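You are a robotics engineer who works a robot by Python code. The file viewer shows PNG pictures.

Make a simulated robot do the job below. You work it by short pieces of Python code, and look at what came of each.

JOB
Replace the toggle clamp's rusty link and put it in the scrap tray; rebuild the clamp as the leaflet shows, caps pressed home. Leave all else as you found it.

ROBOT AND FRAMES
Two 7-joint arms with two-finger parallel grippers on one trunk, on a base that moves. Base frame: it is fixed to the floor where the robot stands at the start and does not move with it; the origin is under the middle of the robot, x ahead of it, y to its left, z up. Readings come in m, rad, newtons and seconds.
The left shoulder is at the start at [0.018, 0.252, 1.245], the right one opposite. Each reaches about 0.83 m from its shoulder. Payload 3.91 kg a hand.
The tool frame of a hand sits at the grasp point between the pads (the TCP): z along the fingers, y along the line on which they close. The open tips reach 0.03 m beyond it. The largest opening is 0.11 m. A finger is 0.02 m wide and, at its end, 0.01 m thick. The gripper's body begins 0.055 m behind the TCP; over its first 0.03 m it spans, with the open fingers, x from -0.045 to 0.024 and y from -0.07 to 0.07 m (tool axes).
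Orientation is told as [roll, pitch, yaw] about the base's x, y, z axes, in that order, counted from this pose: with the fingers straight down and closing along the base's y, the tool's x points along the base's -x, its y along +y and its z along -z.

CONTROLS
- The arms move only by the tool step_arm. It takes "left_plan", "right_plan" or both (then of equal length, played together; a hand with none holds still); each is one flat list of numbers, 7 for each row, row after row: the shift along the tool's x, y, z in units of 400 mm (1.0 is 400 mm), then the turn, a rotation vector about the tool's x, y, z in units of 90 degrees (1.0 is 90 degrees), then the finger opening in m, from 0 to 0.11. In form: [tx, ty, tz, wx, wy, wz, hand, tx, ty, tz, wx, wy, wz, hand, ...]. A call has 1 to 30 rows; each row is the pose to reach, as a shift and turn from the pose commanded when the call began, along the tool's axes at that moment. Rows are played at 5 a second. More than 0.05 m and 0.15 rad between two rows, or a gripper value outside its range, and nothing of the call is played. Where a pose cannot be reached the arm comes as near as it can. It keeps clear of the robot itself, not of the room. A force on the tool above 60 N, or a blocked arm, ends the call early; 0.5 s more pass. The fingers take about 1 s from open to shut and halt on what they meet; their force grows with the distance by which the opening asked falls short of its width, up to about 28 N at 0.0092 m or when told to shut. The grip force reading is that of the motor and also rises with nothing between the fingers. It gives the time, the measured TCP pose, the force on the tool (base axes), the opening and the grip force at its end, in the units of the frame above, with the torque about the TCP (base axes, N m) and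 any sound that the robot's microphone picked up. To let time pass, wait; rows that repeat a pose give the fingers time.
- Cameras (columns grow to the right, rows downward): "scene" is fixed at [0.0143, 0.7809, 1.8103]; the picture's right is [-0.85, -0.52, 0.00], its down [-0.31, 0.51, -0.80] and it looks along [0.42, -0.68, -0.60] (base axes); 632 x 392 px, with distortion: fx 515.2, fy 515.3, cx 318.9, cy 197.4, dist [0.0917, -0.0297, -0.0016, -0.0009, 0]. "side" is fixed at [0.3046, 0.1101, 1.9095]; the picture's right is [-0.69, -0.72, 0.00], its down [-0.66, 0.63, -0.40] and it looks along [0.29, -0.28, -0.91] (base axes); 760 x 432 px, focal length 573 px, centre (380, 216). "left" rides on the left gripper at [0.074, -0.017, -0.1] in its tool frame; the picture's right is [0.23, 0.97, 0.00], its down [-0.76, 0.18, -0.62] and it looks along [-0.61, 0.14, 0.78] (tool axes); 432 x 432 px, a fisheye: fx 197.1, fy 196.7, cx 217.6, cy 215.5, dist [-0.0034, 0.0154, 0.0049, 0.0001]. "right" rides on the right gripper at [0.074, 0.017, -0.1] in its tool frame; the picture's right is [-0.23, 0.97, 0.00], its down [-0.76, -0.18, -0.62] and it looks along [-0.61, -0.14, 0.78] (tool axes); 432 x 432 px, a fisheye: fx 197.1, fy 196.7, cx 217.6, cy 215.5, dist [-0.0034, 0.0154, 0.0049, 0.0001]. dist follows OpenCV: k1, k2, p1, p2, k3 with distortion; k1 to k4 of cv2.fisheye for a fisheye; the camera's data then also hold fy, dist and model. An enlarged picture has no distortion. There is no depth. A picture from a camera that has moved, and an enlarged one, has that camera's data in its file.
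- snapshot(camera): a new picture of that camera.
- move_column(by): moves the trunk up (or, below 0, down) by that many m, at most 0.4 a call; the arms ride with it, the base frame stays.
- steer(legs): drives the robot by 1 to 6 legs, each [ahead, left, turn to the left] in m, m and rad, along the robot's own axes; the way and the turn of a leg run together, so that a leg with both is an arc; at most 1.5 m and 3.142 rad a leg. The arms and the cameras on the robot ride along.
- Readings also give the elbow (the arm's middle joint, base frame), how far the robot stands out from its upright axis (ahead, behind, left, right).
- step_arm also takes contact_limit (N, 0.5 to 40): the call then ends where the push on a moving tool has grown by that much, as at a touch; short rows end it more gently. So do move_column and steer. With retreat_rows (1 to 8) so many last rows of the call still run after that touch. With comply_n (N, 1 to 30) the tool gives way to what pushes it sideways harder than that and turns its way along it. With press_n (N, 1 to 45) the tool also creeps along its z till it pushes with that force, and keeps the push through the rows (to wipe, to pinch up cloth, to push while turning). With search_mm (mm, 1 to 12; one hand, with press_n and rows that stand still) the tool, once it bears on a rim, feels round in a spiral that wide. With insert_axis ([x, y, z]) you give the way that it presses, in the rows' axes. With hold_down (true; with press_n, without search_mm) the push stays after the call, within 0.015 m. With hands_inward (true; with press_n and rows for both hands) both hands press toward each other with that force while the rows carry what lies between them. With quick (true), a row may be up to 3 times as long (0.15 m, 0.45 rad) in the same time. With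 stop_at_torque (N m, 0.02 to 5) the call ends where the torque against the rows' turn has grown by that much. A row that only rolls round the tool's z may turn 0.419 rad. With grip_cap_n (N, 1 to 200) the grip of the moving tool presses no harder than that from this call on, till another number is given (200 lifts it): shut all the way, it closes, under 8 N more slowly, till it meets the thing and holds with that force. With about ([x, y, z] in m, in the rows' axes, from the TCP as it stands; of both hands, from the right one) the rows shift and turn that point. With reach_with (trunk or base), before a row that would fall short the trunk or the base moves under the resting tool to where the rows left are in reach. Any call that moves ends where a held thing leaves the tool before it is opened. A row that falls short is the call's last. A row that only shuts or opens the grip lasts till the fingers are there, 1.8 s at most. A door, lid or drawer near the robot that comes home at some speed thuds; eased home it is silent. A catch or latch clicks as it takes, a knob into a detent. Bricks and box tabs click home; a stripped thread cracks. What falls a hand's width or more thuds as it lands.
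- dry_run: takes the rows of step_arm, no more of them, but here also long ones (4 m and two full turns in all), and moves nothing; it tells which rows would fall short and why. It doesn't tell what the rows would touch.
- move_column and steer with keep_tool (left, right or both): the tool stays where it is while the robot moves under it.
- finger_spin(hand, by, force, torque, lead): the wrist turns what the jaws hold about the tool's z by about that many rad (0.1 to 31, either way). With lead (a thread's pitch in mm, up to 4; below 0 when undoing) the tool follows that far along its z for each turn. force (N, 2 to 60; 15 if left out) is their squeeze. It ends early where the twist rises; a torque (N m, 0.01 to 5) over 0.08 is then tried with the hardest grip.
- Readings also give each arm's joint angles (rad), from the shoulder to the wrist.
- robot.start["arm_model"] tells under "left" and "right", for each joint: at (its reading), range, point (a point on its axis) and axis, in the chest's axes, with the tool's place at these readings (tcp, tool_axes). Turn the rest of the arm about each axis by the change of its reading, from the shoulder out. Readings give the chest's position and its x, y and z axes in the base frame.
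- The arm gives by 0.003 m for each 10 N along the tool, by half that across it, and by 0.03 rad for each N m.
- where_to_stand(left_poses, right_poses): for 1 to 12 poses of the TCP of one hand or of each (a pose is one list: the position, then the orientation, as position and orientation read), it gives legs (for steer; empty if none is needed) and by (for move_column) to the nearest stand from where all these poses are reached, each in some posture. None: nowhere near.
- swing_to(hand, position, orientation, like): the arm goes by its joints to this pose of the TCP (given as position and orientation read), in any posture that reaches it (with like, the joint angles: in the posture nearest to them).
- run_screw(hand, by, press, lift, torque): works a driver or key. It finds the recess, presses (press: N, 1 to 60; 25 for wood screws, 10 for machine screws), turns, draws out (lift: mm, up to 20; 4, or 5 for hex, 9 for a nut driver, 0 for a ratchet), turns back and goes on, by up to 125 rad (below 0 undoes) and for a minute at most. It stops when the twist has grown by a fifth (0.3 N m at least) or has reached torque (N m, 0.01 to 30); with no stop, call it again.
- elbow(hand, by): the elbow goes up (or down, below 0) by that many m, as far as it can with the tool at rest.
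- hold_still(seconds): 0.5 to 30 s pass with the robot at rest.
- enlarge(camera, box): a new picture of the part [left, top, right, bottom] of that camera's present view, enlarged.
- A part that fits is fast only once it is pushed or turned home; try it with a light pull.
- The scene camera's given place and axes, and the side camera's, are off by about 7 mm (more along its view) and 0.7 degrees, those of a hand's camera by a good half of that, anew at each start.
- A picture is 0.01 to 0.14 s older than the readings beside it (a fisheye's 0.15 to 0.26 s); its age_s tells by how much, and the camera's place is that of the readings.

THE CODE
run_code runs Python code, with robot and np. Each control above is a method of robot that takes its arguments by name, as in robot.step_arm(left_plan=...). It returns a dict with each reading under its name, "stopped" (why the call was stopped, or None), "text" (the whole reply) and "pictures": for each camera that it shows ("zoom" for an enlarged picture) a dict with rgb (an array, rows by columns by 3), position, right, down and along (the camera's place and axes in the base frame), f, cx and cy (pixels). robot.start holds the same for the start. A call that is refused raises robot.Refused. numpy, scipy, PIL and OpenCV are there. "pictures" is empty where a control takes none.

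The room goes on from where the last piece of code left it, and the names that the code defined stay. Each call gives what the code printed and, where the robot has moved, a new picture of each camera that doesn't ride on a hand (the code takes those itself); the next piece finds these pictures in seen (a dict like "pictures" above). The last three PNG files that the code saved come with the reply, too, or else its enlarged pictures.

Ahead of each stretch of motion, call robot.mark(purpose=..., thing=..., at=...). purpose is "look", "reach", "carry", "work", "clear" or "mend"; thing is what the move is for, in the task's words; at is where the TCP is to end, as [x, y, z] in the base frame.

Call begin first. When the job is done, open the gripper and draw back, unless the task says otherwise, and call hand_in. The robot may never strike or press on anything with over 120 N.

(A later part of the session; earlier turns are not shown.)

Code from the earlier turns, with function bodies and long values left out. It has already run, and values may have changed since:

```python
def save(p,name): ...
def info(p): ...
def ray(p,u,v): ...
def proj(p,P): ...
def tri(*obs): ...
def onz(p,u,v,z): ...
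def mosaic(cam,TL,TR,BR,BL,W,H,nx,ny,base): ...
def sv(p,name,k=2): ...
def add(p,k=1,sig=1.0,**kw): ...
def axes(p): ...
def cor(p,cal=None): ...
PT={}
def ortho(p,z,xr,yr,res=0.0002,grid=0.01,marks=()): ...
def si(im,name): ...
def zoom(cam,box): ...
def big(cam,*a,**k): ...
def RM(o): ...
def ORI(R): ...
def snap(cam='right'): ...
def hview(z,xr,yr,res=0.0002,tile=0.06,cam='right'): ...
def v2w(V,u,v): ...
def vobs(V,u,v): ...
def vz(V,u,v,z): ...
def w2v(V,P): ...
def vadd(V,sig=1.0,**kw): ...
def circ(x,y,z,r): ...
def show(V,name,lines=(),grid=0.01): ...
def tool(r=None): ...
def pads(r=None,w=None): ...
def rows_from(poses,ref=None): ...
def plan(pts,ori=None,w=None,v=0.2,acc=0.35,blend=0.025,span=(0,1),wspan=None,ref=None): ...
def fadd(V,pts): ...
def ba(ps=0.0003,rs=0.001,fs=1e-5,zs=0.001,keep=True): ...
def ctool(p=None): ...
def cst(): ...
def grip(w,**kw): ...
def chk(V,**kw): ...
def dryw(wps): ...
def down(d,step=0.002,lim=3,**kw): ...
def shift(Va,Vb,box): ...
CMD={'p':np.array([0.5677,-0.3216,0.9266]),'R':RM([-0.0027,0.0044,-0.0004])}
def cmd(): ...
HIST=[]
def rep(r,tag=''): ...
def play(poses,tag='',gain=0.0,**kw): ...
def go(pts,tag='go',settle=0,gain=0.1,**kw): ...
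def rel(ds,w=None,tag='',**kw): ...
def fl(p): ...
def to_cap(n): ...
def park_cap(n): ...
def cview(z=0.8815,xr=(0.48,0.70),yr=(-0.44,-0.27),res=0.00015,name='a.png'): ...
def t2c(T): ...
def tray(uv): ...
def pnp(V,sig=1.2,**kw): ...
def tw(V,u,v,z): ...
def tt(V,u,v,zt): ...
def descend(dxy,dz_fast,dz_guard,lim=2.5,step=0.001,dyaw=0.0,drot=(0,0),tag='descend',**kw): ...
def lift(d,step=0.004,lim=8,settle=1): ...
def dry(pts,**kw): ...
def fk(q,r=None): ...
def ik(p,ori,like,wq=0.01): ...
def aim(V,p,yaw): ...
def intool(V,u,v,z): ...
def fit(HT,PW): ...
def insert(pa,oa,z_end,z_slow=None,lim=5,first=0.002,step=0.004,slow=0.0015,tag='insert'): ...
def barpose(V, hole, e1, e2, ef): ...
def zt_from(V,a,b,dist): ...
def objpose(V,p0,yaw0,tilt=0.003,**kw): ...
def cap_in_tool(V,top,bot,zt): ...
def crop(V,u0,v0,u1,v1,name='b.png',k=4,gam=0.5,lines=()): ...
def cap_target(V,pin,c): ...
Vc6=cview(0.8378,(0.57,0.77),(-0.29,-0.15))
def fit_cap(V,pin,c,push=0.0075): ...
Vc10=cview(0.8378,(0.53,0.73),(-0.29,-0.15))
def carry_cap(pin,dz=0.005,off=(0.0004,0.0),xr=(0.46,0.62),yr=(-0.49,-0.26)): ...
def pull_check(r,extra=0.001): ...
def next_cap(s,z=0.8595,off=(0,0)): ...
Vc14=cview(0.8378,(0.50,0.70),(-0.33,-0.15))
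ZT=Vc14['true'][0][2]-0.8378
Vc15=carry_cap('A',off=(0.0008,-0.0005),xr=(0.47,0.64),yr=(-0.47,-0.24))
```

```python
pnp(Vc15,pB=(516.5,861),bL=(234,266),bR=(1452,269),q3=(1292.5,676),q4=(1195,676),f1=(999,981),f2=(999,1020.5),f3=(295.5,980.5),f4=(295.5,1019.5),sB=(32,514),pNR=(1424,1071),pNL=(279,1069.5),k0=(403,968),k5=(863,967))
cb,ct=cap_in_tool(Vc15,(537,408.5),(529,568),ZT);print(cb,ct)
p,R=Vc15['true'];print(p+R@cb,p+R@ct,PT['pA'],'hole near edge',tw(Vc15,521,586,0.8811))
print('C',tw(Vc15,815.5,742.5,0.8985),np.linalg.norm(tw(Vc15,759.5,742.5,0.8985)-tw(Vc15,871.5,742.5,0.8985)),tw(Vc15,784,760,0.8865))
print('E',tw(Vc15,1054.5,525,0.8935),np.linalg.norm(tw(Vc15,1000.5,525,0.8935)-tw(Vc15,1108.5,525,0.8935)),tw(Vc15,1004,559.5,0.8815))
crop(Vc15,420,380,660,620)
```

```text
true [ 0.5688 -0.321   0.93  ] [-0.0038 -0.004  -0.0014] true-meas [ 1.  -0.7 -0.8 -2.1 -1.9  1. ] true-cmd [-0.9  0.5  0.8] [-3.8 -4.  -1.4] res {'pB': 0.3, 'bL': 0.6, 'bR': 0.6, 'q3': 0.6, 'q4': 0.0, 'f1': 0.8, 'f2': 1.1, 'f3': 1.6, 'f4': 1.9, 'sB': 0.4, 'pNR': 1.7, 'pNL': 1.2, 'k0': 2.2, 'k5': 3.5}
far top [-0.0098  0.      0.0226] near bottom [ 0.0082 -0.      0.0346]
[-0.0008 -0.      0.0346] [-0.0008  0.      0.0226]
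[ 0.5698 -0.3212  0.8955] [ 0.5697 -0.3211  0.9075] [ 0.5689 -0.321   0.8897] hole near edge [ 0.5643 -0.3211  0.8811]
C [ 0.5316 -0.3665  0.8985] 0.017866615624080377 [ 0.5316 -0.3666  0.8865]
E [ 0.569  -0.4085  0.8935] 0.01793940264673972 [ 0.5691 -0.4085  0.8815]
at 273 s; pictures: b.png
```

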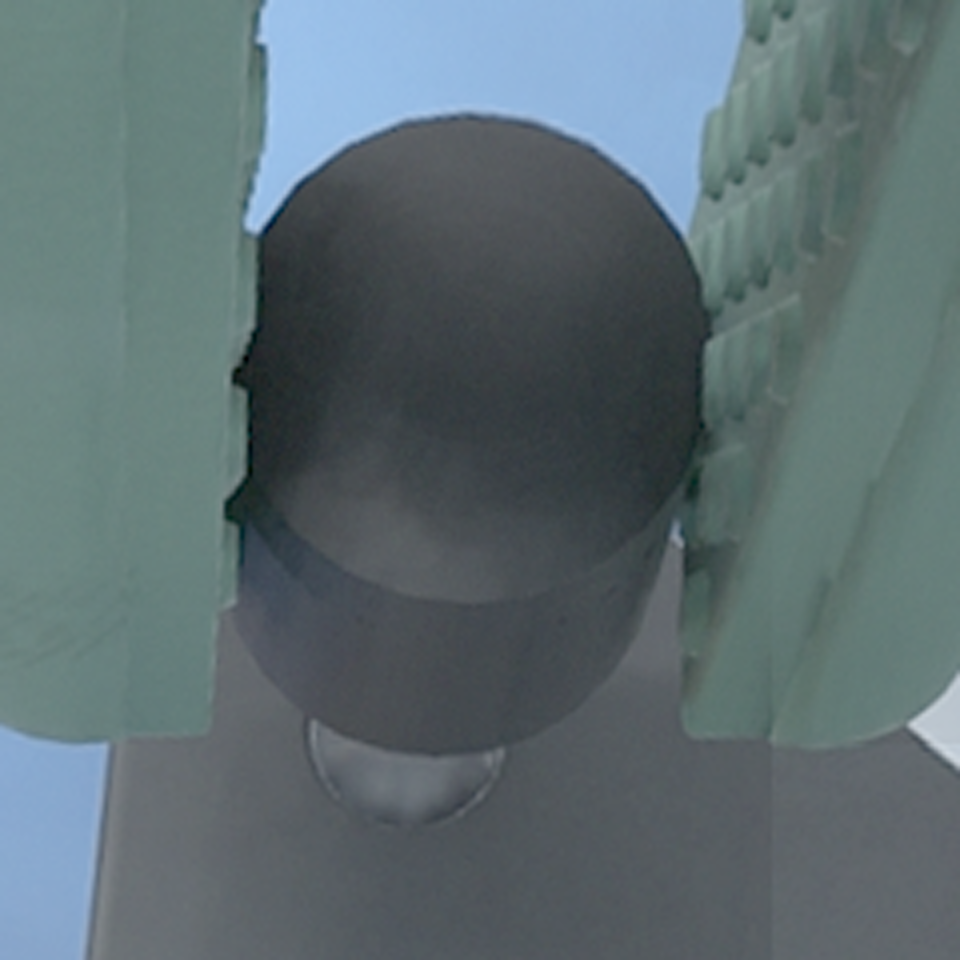

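```python
def pull_check(r,k=2300,n=3):
    f=r['right_mean force'][2] if 'right_mean force' in r else r['right_force'][2]
    d=(f+n)/k
    robot.mark(purpose='work',thing='cap',at=fl(cmd()[0]+[0,0,d]))
    return rel([[0,0,d*0.55],[0,0,d*0.9],[0,0,d],[0,0,d],[0,0,d]],tag='pull')
res=fit_cap(Vc15,'A',[-0.0009,0,ZT+0.012],push=0.0075)
if res and res[0].get('heard')=='snap': r=pull_check(res[0],2300)
Vc16=cview(0.8931,(0.47,0.64),(-0.47,-0.24))
```

```text
[ 0.5689 -0.3215  0.915 ] [0.0038 0.004  0.0014]
insert t 274.9 F [0.9, -0.5, 1.6] T [0.0, -0.02, -0.01] w 0.0169 gf 27.8 elb -0.5096 stop  {}
   cmd [ 0.5689 -0.3215  0.9155] [0.0038 0.004  0.0014] meas-cmd mm [-0.3 -0.2  1. ] mrad [ 1.3 -2.6 -0.7]
press t 276.0 F [-0.9, -2.0, 19.5] T [-0.05, 0.0, 0.0] w 0.0169 gf 27.9 elb -0.51 stop  {'heard': 'snap'}
   cmd [ 0.5689 -0.3215  0.9075] [0.0038 0.004  0.0014] meas-cmd mm [0.5 0.  7.3] mrad [-3.7 -8.  -3.7]
pull t 277.1 F [-0.3, 0.7, -5.4] T [-0.02, 0.0, 0.01] w 0.0169 gf 28.2 elb -0.51 stop  {'right_mean force': [0.35, -0.37, -5.42]}
   cmd [ 0.5689 -0.3215  0.9173] [0.0038 0.004  0.0014] meas-cmd mm [-0.3  0.8 -2. ] mrad [ 2.2 -3.2 -2.1]
at 277 s; pictures: scene, side, a.png
```

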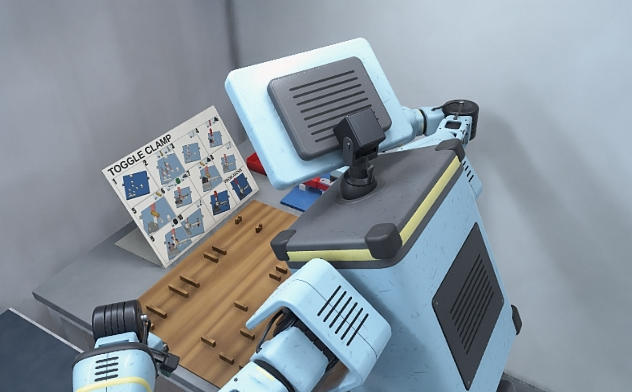

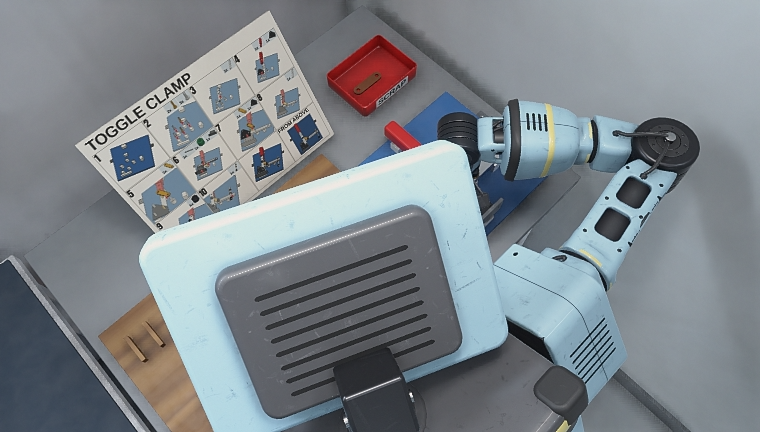

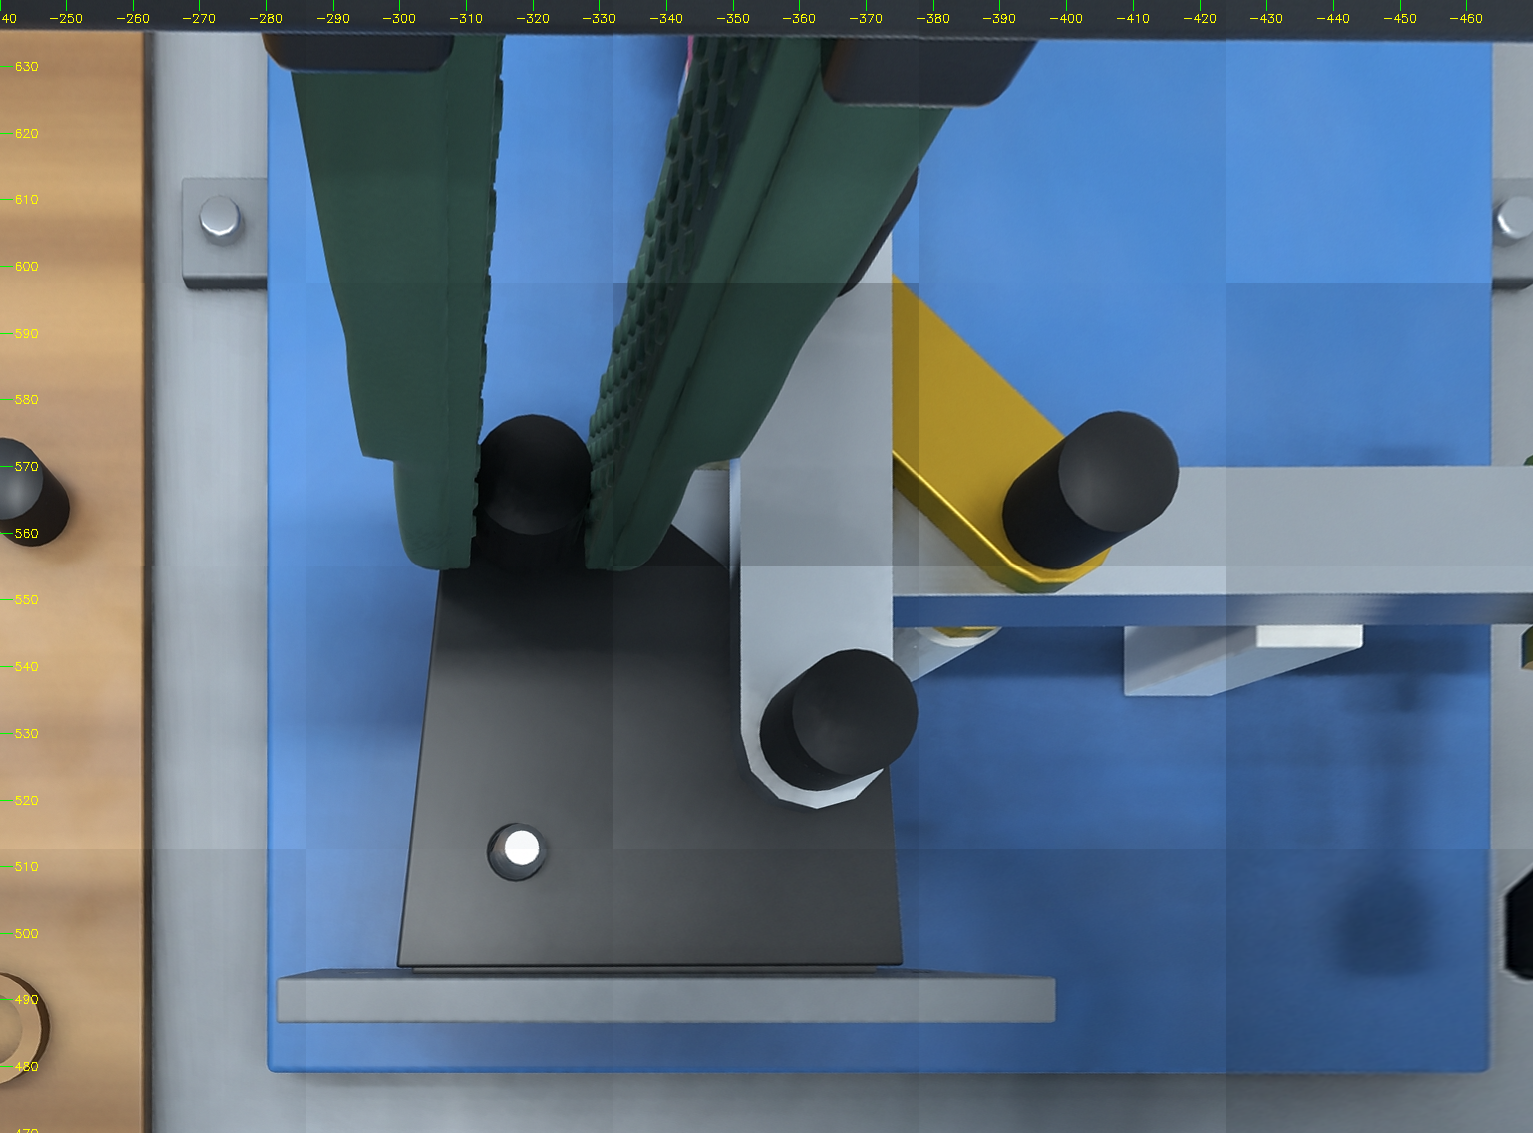

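```python
if next_cap('B',z=0.8585): Vc17=cview(0.8378,(0.46,0.68),(-0.30,-0.13))
```

```text
grip t 278.1 F [0.3, -1.1, 0.2] T [-0.01, 0.0, 0.01] w 0.0302 gf 0.0 elb -0.509 stop  {'right_mean force': [0.29, 0.09, -0.73]}
   cmd [ 0.5689 -0.3215  0.9173] [0.0038 0.004  0.0014] meas-cmd mm [-0.2  0.7 -2. ] mrad [ 2.  -4.2 -2.7]
10 every row is in reach
go t 280.5 F [-0.4, -0.6, 0.2] T [0.02, -0.02, 0.02] w 0.0302 gf 0.0 elb -0.4651 stop  {}
   cmd [ 0.6007 -0.2101  0.8585] [-0.  0. -0.] meas-cmd mm [-0.2  1.5  0.4] mrad [-3.4 -0.5 -2.2]
at 281 s; pictures: scene, side, a.png
```

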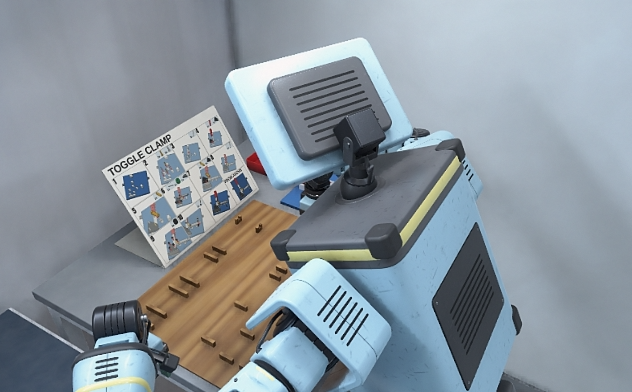

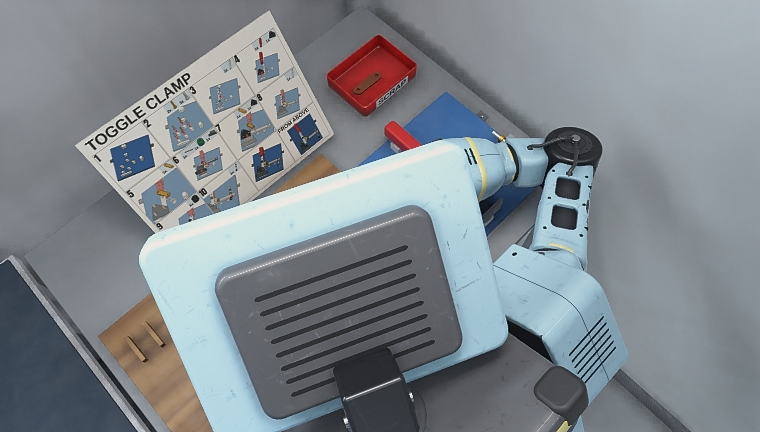

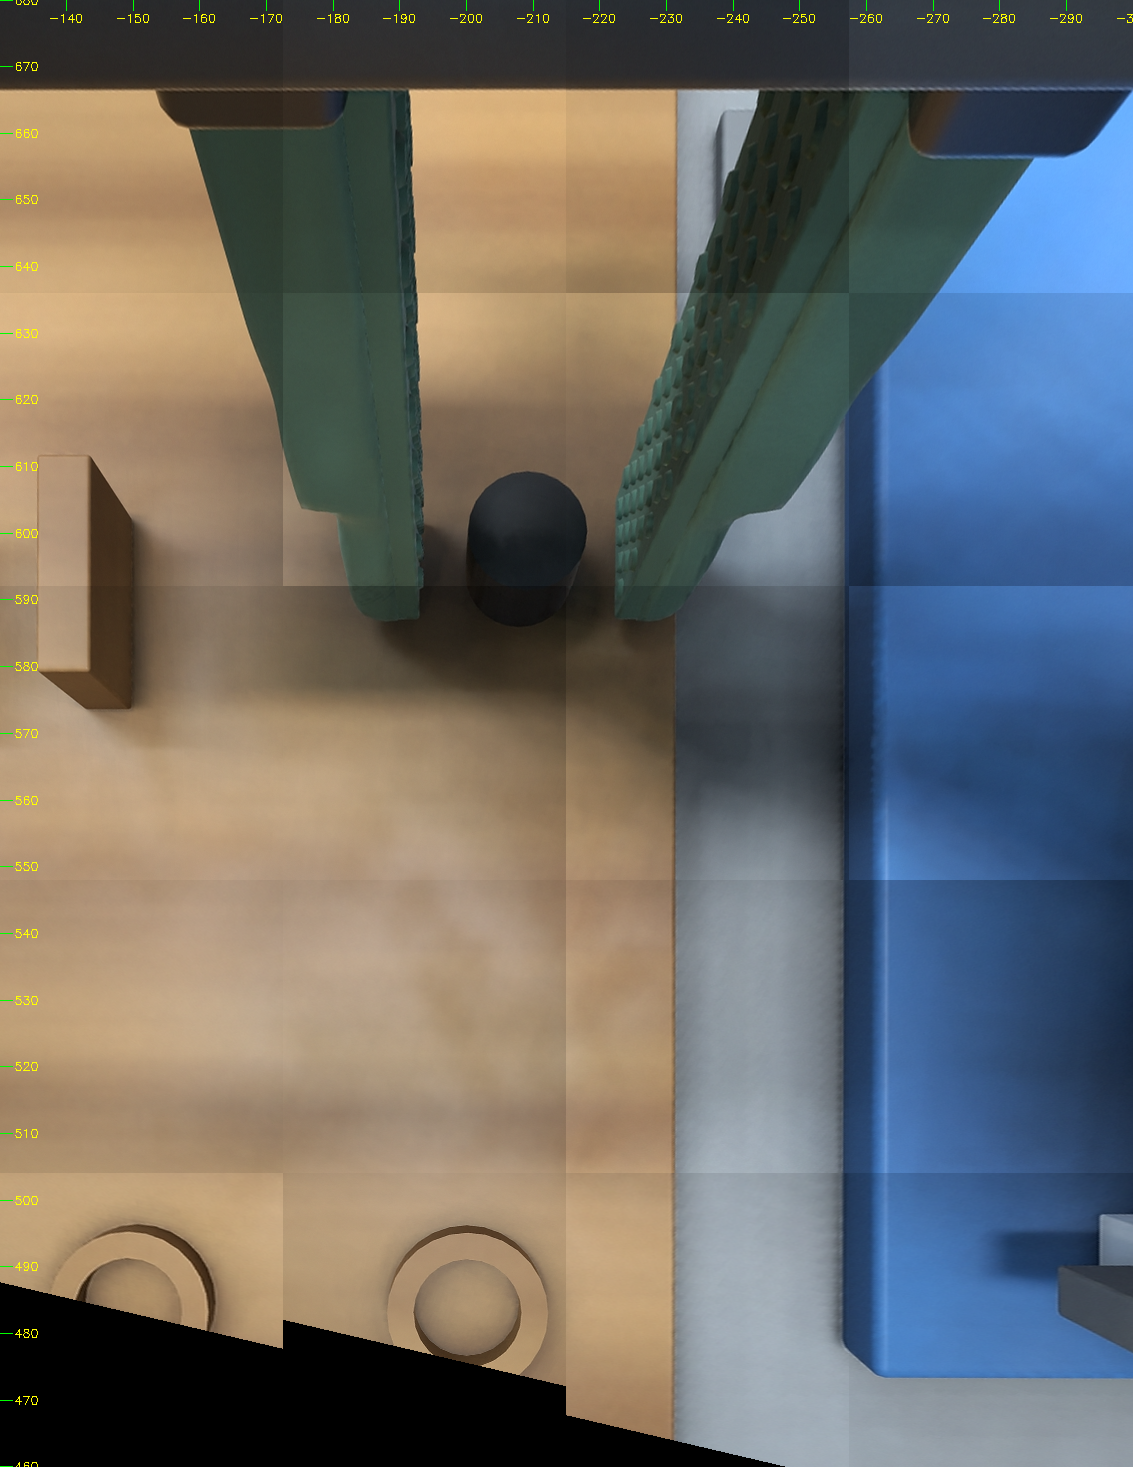

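```python
CMD['p']=CMD['p']+[0,0.0008,0.0003]
grip(0.0)
Vc18=cview(0.8378,(0.46,0.68),(-0.30,-0.13))
```

```text
grip t 281.1 F [-0.2, 0.0, -0.5] T [0.05, -0.03, -0.01] w 0.0171 gf 27.6 elb -0.4651 stop  {'right_mean force': [0.02, 0.49, -0.09]}
   cmd [ 0.6007 -0.2093  0.8588] [-0.  0. -0.] meas-cmd mm [-0.5  1.3  1.4] mrad [-2.7 -1.7 -0.9]
at 281 s; pictures: scene, side, a.png
```

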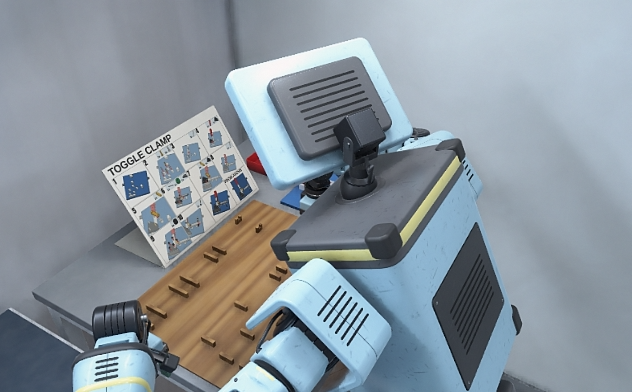

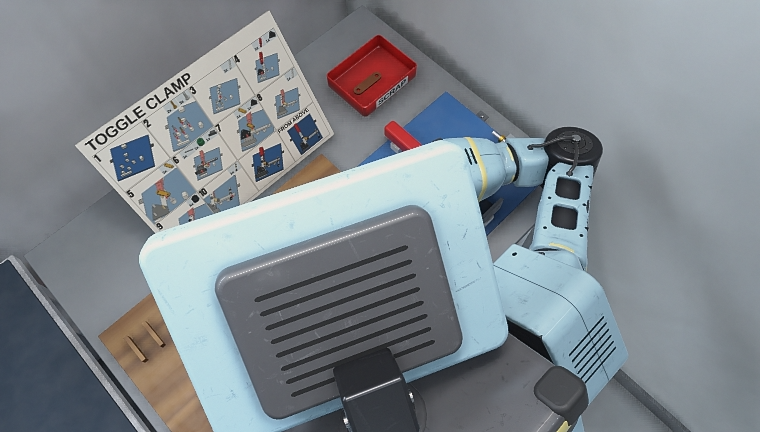

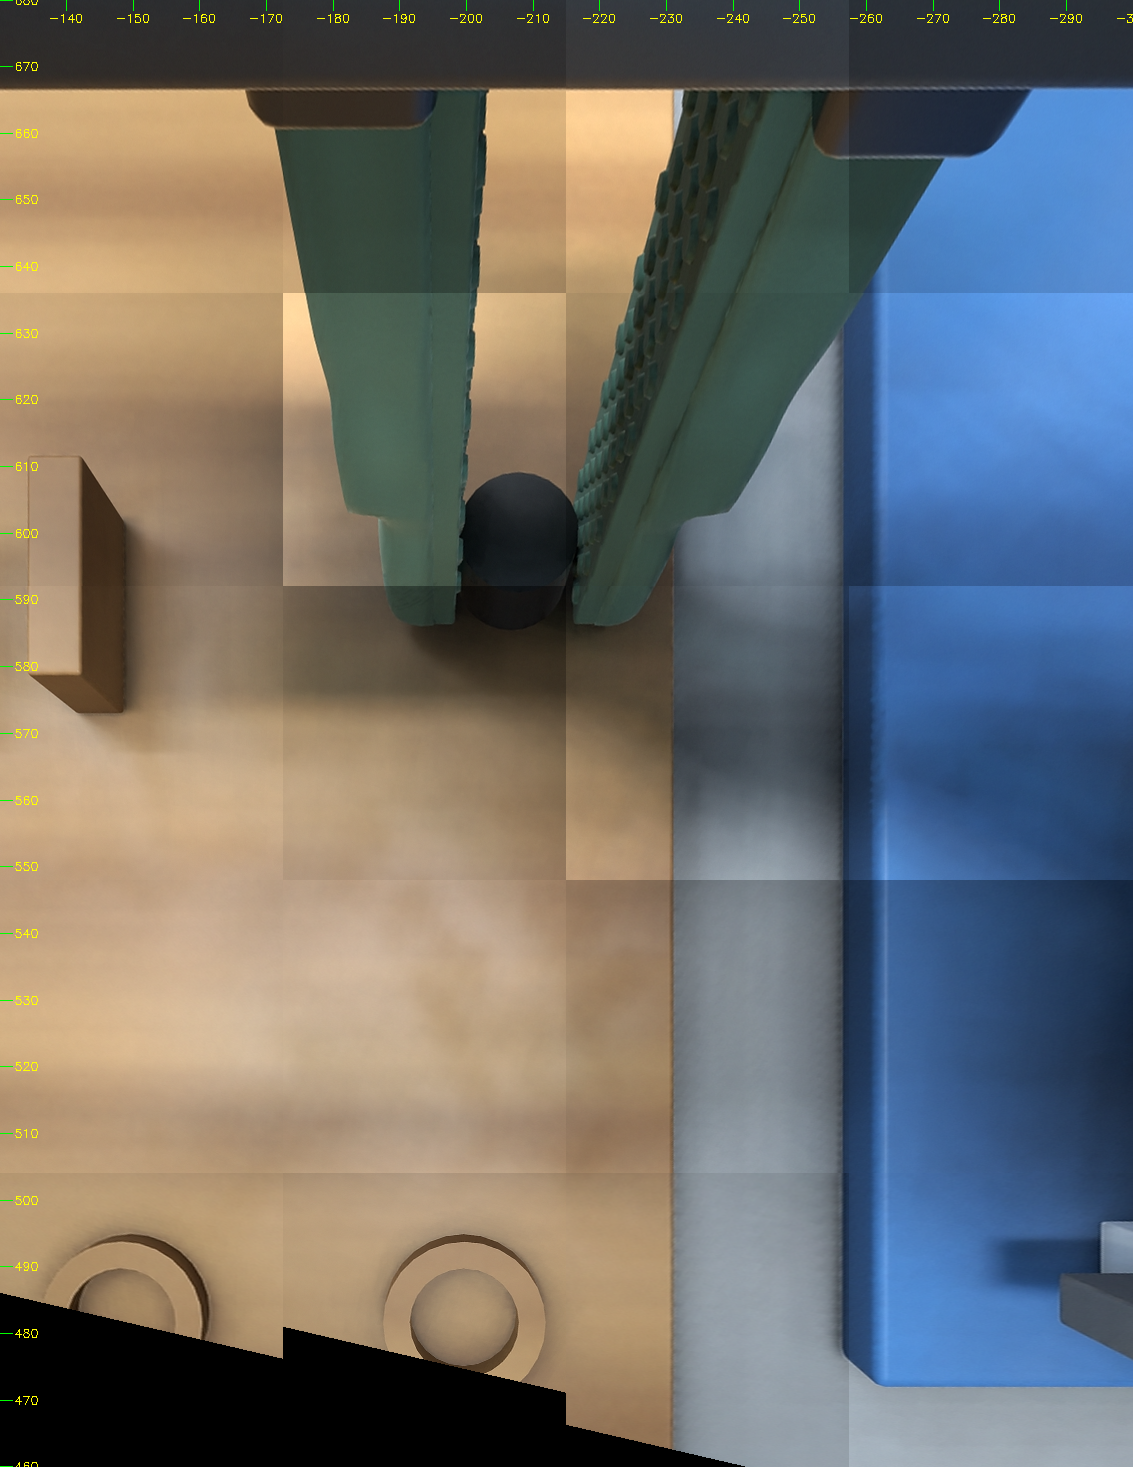

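```python
PT['sB2']=PT['sB']+[0,0.0009,0]
pnp(Vc18,sB2=(518,532.5),r1=(464.5,1322.5),pNL=(882,1386))
ZT=Vc18['true'][0][2]-0.8378;print(tt(Vc18,518,532.5,ZT))
pnp(Vc16,bL=(219,214),bR=(1518,215),q3=(1362,646.5),q4=(1256.5,646.5),f1=(1055,978),f2=(1055,1022),f3=(277.5,978),f4=(277.5,1022),pNR=(1490,1073),pNL=(268,1071.5))
print('pin B',tw(Vc16,522,847.5,0.89),tw(Vc15,516.5,861,0.89))
Vc19=carry_cap('B',off=(0.0003,-0.0005),xr=(0.44,0.60),yr=(-0.47,-0.24))
```

```text
true [ 0.6003 -0.2093  0.86  ] [-0.003  -0.002  -0.0013] true-meas [ 0.3 -1.5  0.3 -0.3 -0.3 -0.4] true-cmd [-0.4 -0.   1.2] [-3.  -2.  -1.3] res {'sB2': 0.3, 'r1': 0.7, 'pNL': 0.7}
[-0.0003  0.0002  0.0222]
true [ 0.5684 -0.321   0.9149] [ 0.0035  0.001  -0.0008] true-meas [ 0.2 -0.9 -0.4 -2.5  0.2 -0.1] true-cmd [-0.5  0.5 -2.4] [-0.3 -3.1 -2.2] res {'bL': 1.2, 'bR': 1.0, 'q3': 0.4, 'q4': 0.8, 'f1': 0.8, 'f2': 0.4, 'f3': 1.0, 'f4': 1.4, 'pNR': 2.1, 'pNL': 1.0}
pin B [ 0.5134 -0.3195  0.89  ] [ 0.5136 -0.3196  0.89  ]
10 every row is in reach
go t 283.6 F [0.6, -0.2, 0.4] T [0.0, -0.02, -0.05] w 0.0171 gf 28.1 elb -0.5098 stop  {'right_mean force': [-0.52, 0.09, -0.44]}
   cmd [ 0.5139 -0.3201  0.9292] [-0.  0. -0.] meas-cmd mm [-0.3  1.2 -0.3] mrad [-3.6  0.7 -0.6]
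at 284 s; pictures: scene, side, a.png
```

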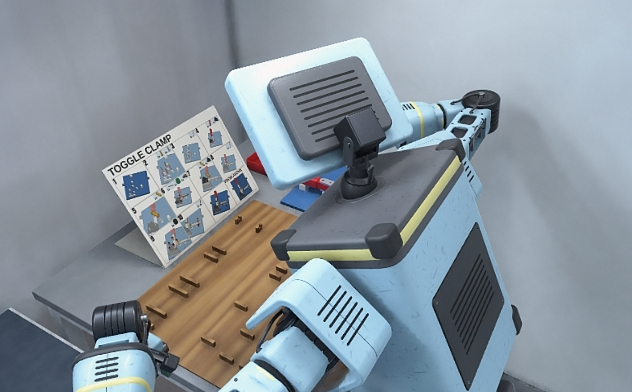

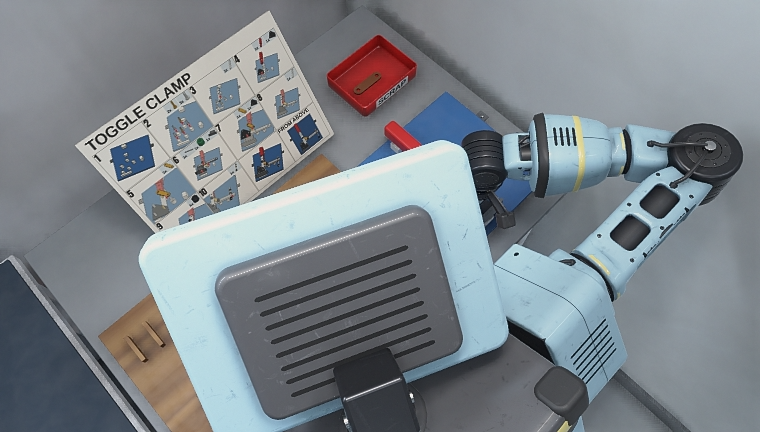

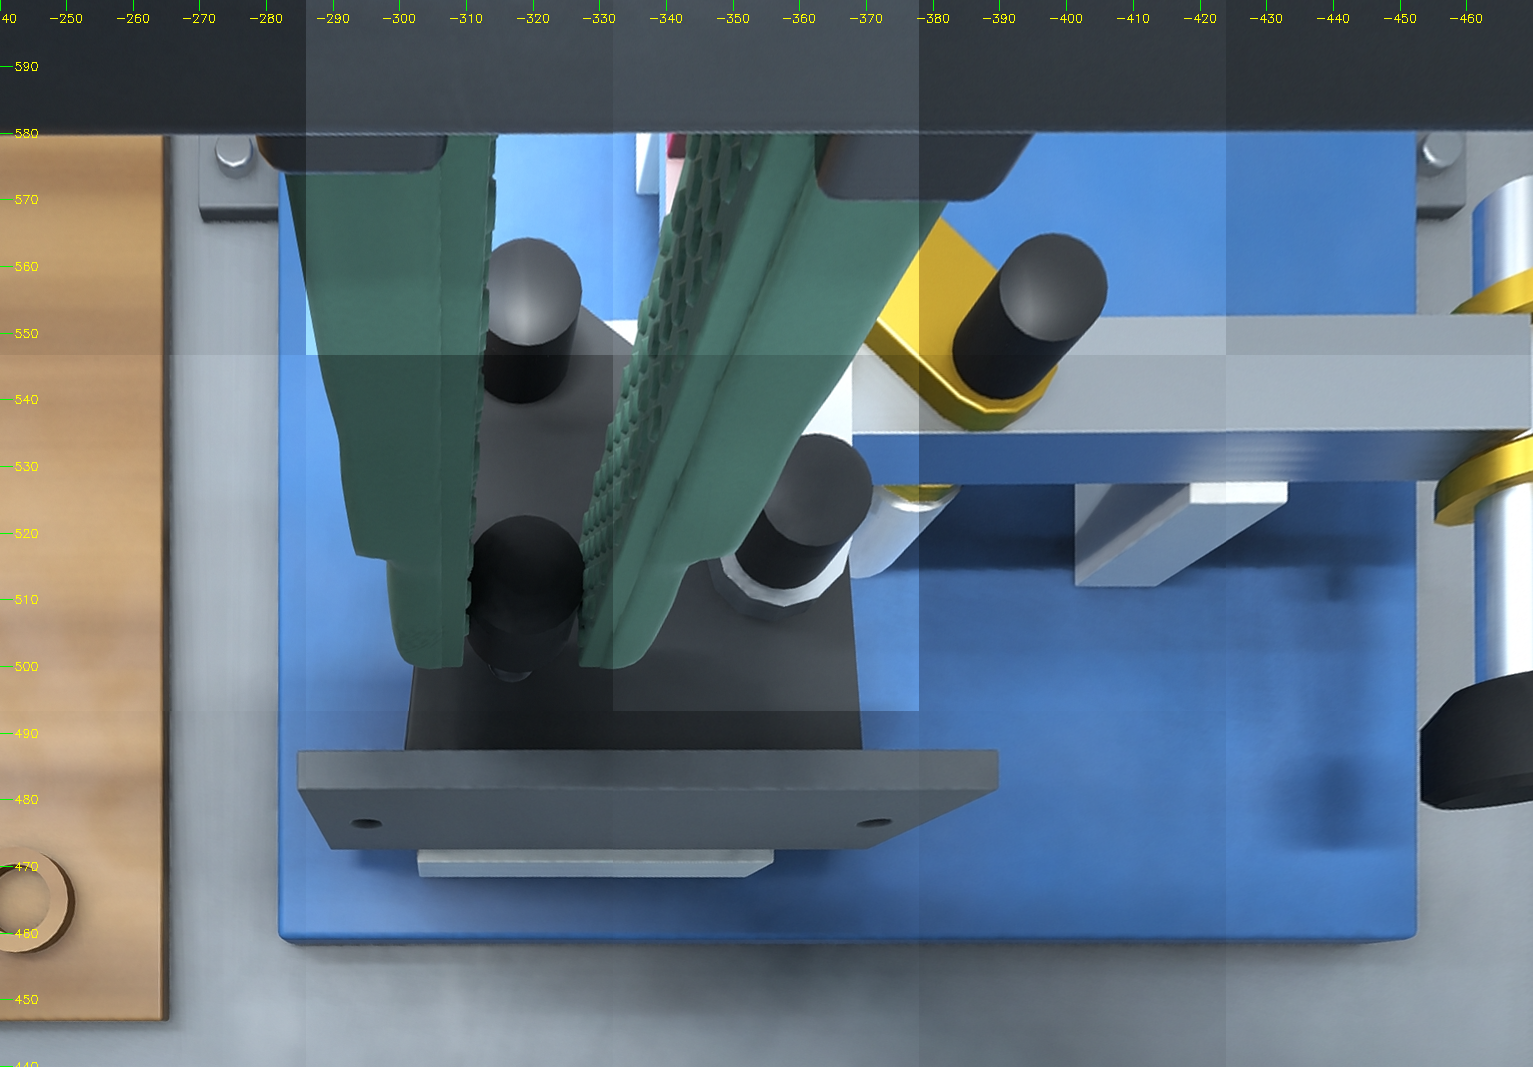

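```python
pnp(Vc19,bL=(233.5,154),bR=(1442,150),q3=(1287,502.5),q4=(1190.5,503),f1=(998.5,750),f2=(998.5,789.5),f3=(297,751),f4=(297,789.5),fh1=(874.5,823),fh2=(366.5,823.5),pNR=(1417,937),pNL=(278,937),cE=(1053.5,287),wNR=(162,1020))
cb,ct=cap_in_tool(Vc19,(526,515.5),(518,674),ZT);print(cb,ct)
p,R=Vc19['true'];print(p+R@cb,p+R@ct,PT['pB'],'hole near edge',tw(Vc19,511,683,0.8811))
print('A',tw(Vc19,528,291.5,0.8931),np.linalg.norm(tw(Vc19,528,238,0.8931)-tw(Vc19,528,345.5,0.8931)),tw(Vc19,521,404,0.8811))
print('C',tw(Vc19,816.5,490,0.8985))
crop(Vc19,410,480,650,720)
p0=cmd()[0];dry([[p0[0],p0[1],0.906]])
```

```text
true [ 0.5133 -0.3191  0.9281] [-0.0045 -0.0036 -0.0017] true-meas [-0.2 -0.3 -0.9 -0.9 -4.4 -1.1] true-cmd [-0.6  1.  -1.1] [-4.5 -3.6 -1.7] res {'bL': 2.0, 'bR': 1.4, 'q3': 0.4, 'q4': 0.2, 'f1': 0.6, 'f2': 0.4, 'f3': 0.5, 'f4': 0.7, 'fh1': 0.8, 'fh2': 1.8, 'pNR': 1.1, 'pNL': 1.6, 'cE': 1.6, 'wNR': 1.0}
far top [-0.0093 -0.      0.0222] near bottom [0.0089 0.     0.0342]
[-0.0001  0.      0.0342] [-0.0003 -0.      0.0222]
[ 0.5136 -0.3192  0.8939] [ 0.5138 -0.3192  0.9059] [ 0.5136 -0.3196  0.89  ] hole near edge [ 0.5089 -0.3192  0.8811]
A [ 0.5689 -0.3211  0.8931] 0.01801593312836254 [ 0.5598 -0.3211  0.8811]
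C [ 0.5318 -0.3665  0.8985]
3 every row is in reach
at 284 s; pictures: scene, side, b.png
```

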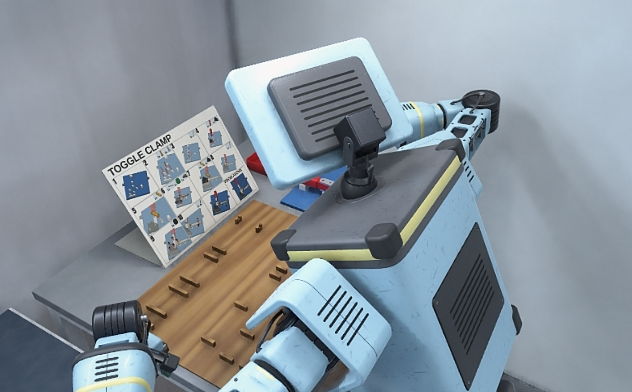

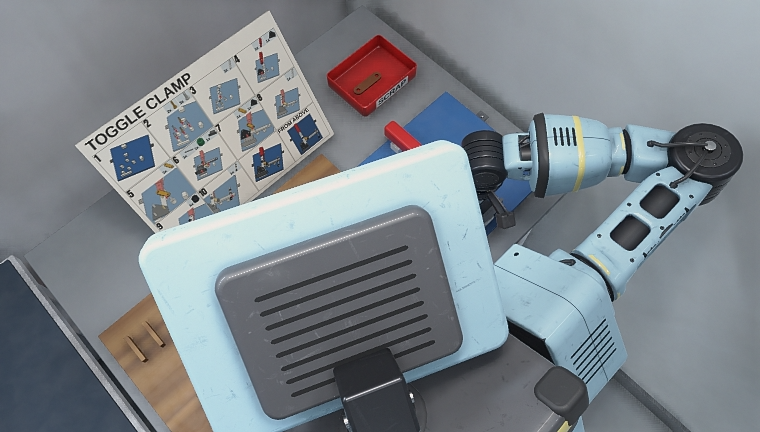

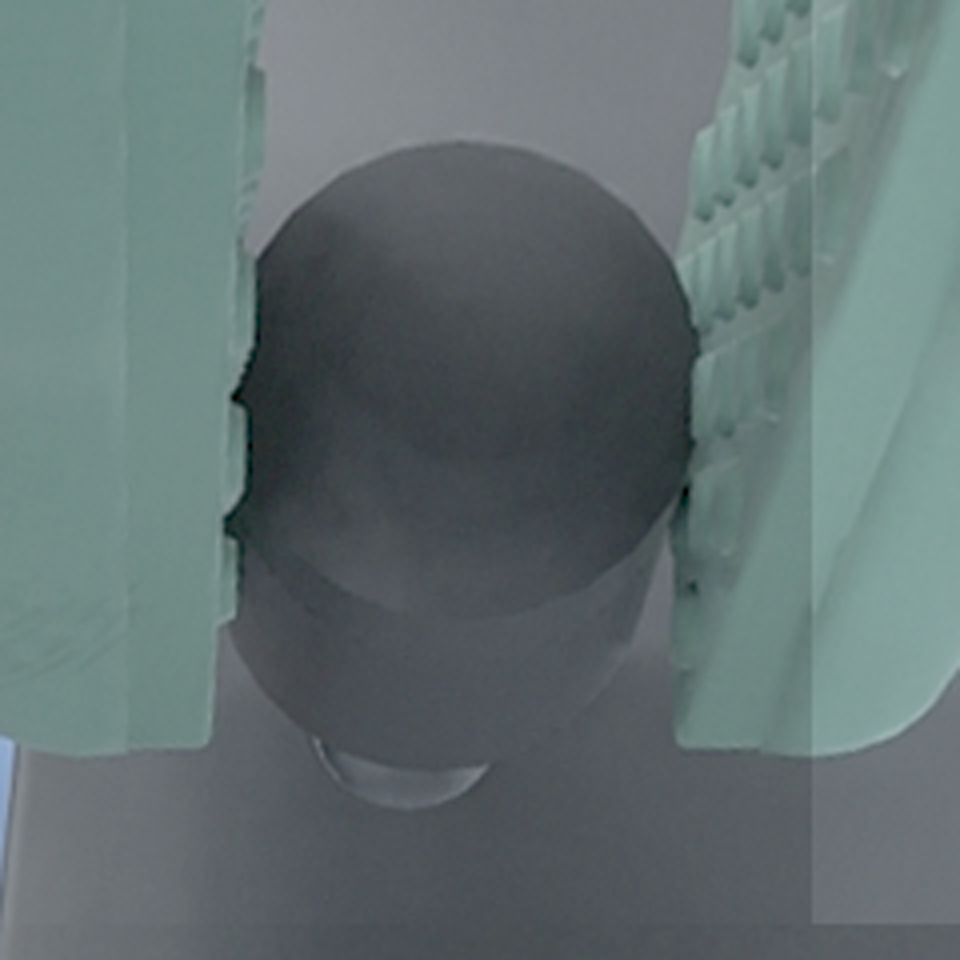

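```python
res=fit_cap(Vc19,'B',[-0.0003,0,ZT+0.012],push=0.0075)
if res and res[0].get('heard')=='snap': r=pull_check(res[0],2700)
Vc20=cview(0.8931,(0.44,0.60),(-0.47,-0.24))
```

```text
[ 0.5139 -0.3206  0.9169] [0.0045 0.0036 0.0017]
insert t 285.2 F [0.4, 0.6, 0.0] T [0.01, -0.05, 0.02] w 0.0171 gf 28.1 elb -0.5067 stop  {}
   cmd [ 0.5139 -0.3206  0.9174] [0.0045 0.0036 0.0017] meas-cmd mm [-0.7 -0.1  1.3] mrad [ 0.8 -1.1 -1.5]
press t 286.3 F [1.2, 1.5, 11.0] T [0.03, 0.0, 0.04] w 0.0171 gf 27.6 elb -0.5067 stop  {'heard': 'snap'}
   cmd [ 0.5139 -0.3206  0.9094] [0.0045 0.0036 0.0017] meas-cmd mm [0.2 0.8 6.9] mrad [ 0.5 -2.6 -0.8]
pull t 287.4 F [4.1, 1.6, 1.2] T [0.06, -0.09, 0.02] w 0.0171 gf 27.7 elb -0.5067 stop  {'right_mean force': [1.86, 1.54, -0.15]}
   cmd [ 0.5139 -0.3206  0.9146] [0.0045 0.0036 0.0017] meas-cmd mm [0.2 0.7 1.9] mrad [ 2.4 -1.6 -0.9]
at 287 s; pictures: scene, side, a.png
```

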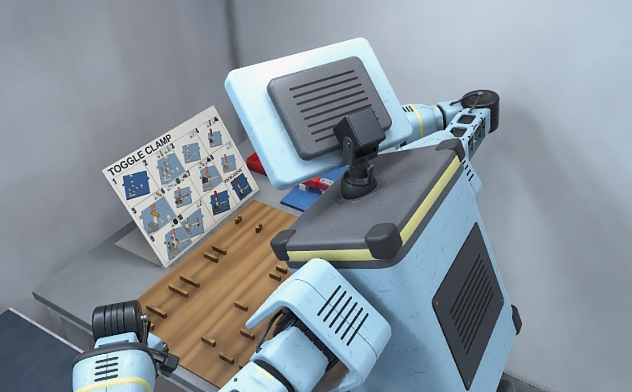

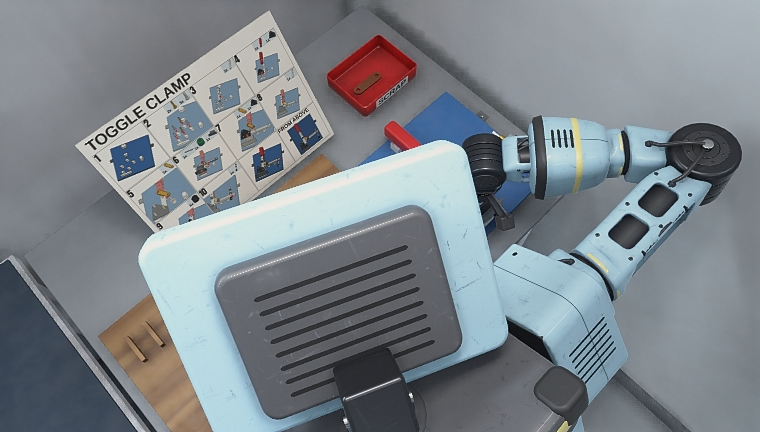

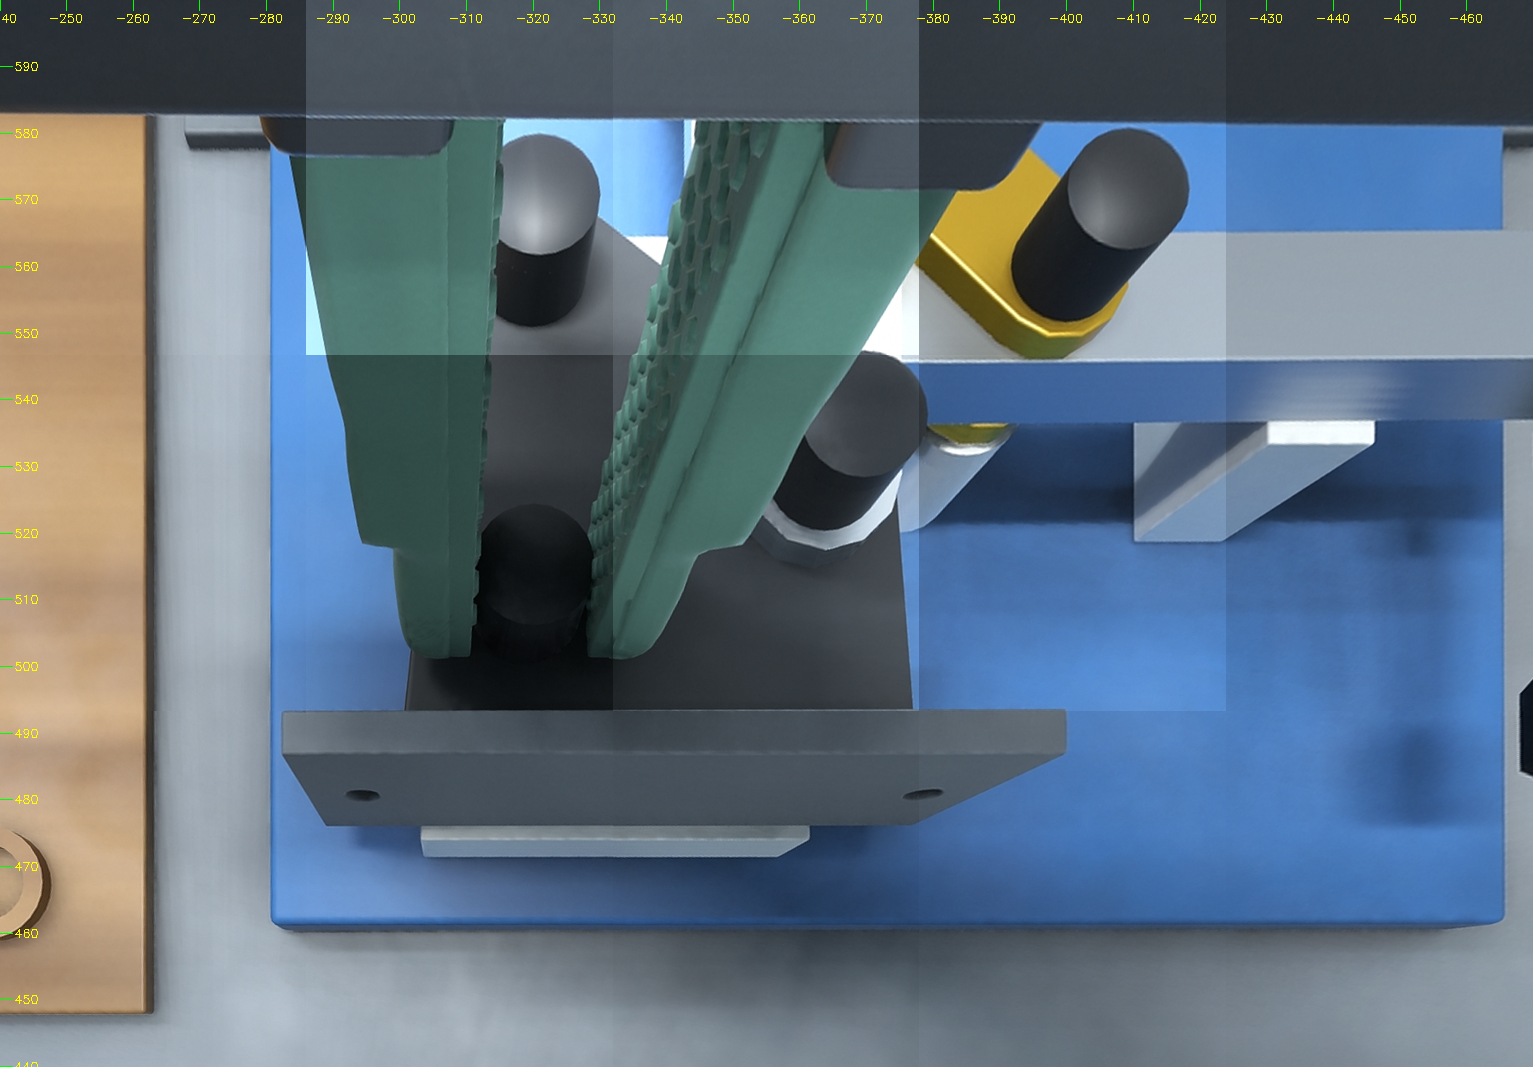

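```python
r=rel([[0.0003,0.0002,0.0015]]*4,tag='pull');print(r['right_position'])
```

```text
pull t 288.3 F [2.2, 2.5, -2.9] T [0.1, -0.12, 0.01] w 0.0171 gf 27.9 elb -0.5107 stop  {'right_mean force': [1.68, 2.89, -2.56]}
   cmd [ 0.5142 -0.3204  0.9161] [0.0045 0.0036 0.0017] meas-cmd mm [-0.3  0.4  0.2] mrad [ 4.6 -1.5 -1.3]
[0.5137, -0.3199, 0.9157]
at 288 s; pictures: scene, side
```

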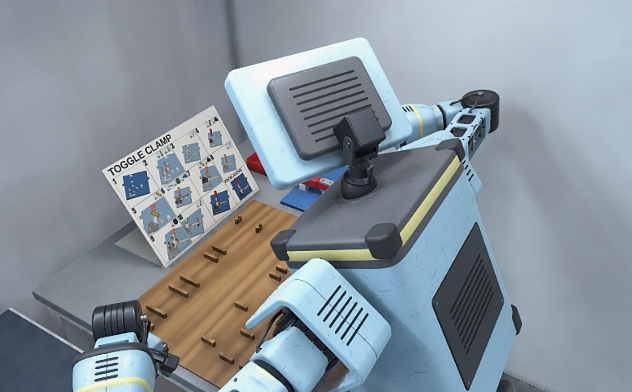

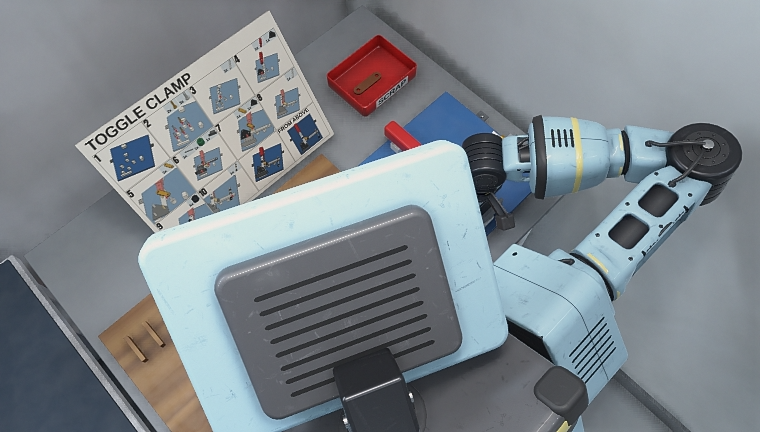

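```python
p,_=cmd();tg=[0.66,-0.375,1.02]
robot.mark(purpose='clear',thing='toggle clamp',at=tg)
r=grip(0.030)
pts=[[p[0],p[1],0.97],tg]
if 'heard' not in r and dry(pts,ori=[0,0,0],w=0.09,wspan=(0.3,0.95),blend=0.025):
    go(pts,ori=[0,0,0],w=0.09,wspan=(0.3,0.95),blend=0.025,settle=2,gain=0)
    Vend=cview(0.8864,(0.46,0.80),(-0.58,-0.24),res=0.00024)
    sv(snap('right'),'b.png')
```

```text
grip t 289.3 F [0.6, -0.6, -0.6] T [-0.02, 0.0, 0.0] w 0.0302 gf 0.1 elb -0.5077 stop  {'right_mean force': [-0.04, 0.27, -0.13]}
   cmd [ 0.5142 -0.3204  0.9161] [0.0045 0.0036 0.0017] meas-cmd mm [-0.4  0.4  0.1] mrad [ 4.9 -2.  -1.8]
9 every row is in reach
go t 291.6 F [0.2, -0.9, 0.5] T [0.0, 0.01, 0.01] w 0.0902 gf 0.2 elb -0.4958 stop  {'right_mean force': [-0.05, 0.37, 0.09]}
   cmd [ 0.66  -0.375  1.02 ] [ 0.  0. -0.] meas-cmd mm [-1.1 -1.   3.2] mrad [0.9 0.8 1.4]
at 292 s; pictures: scene, side, a.png, b.png
```

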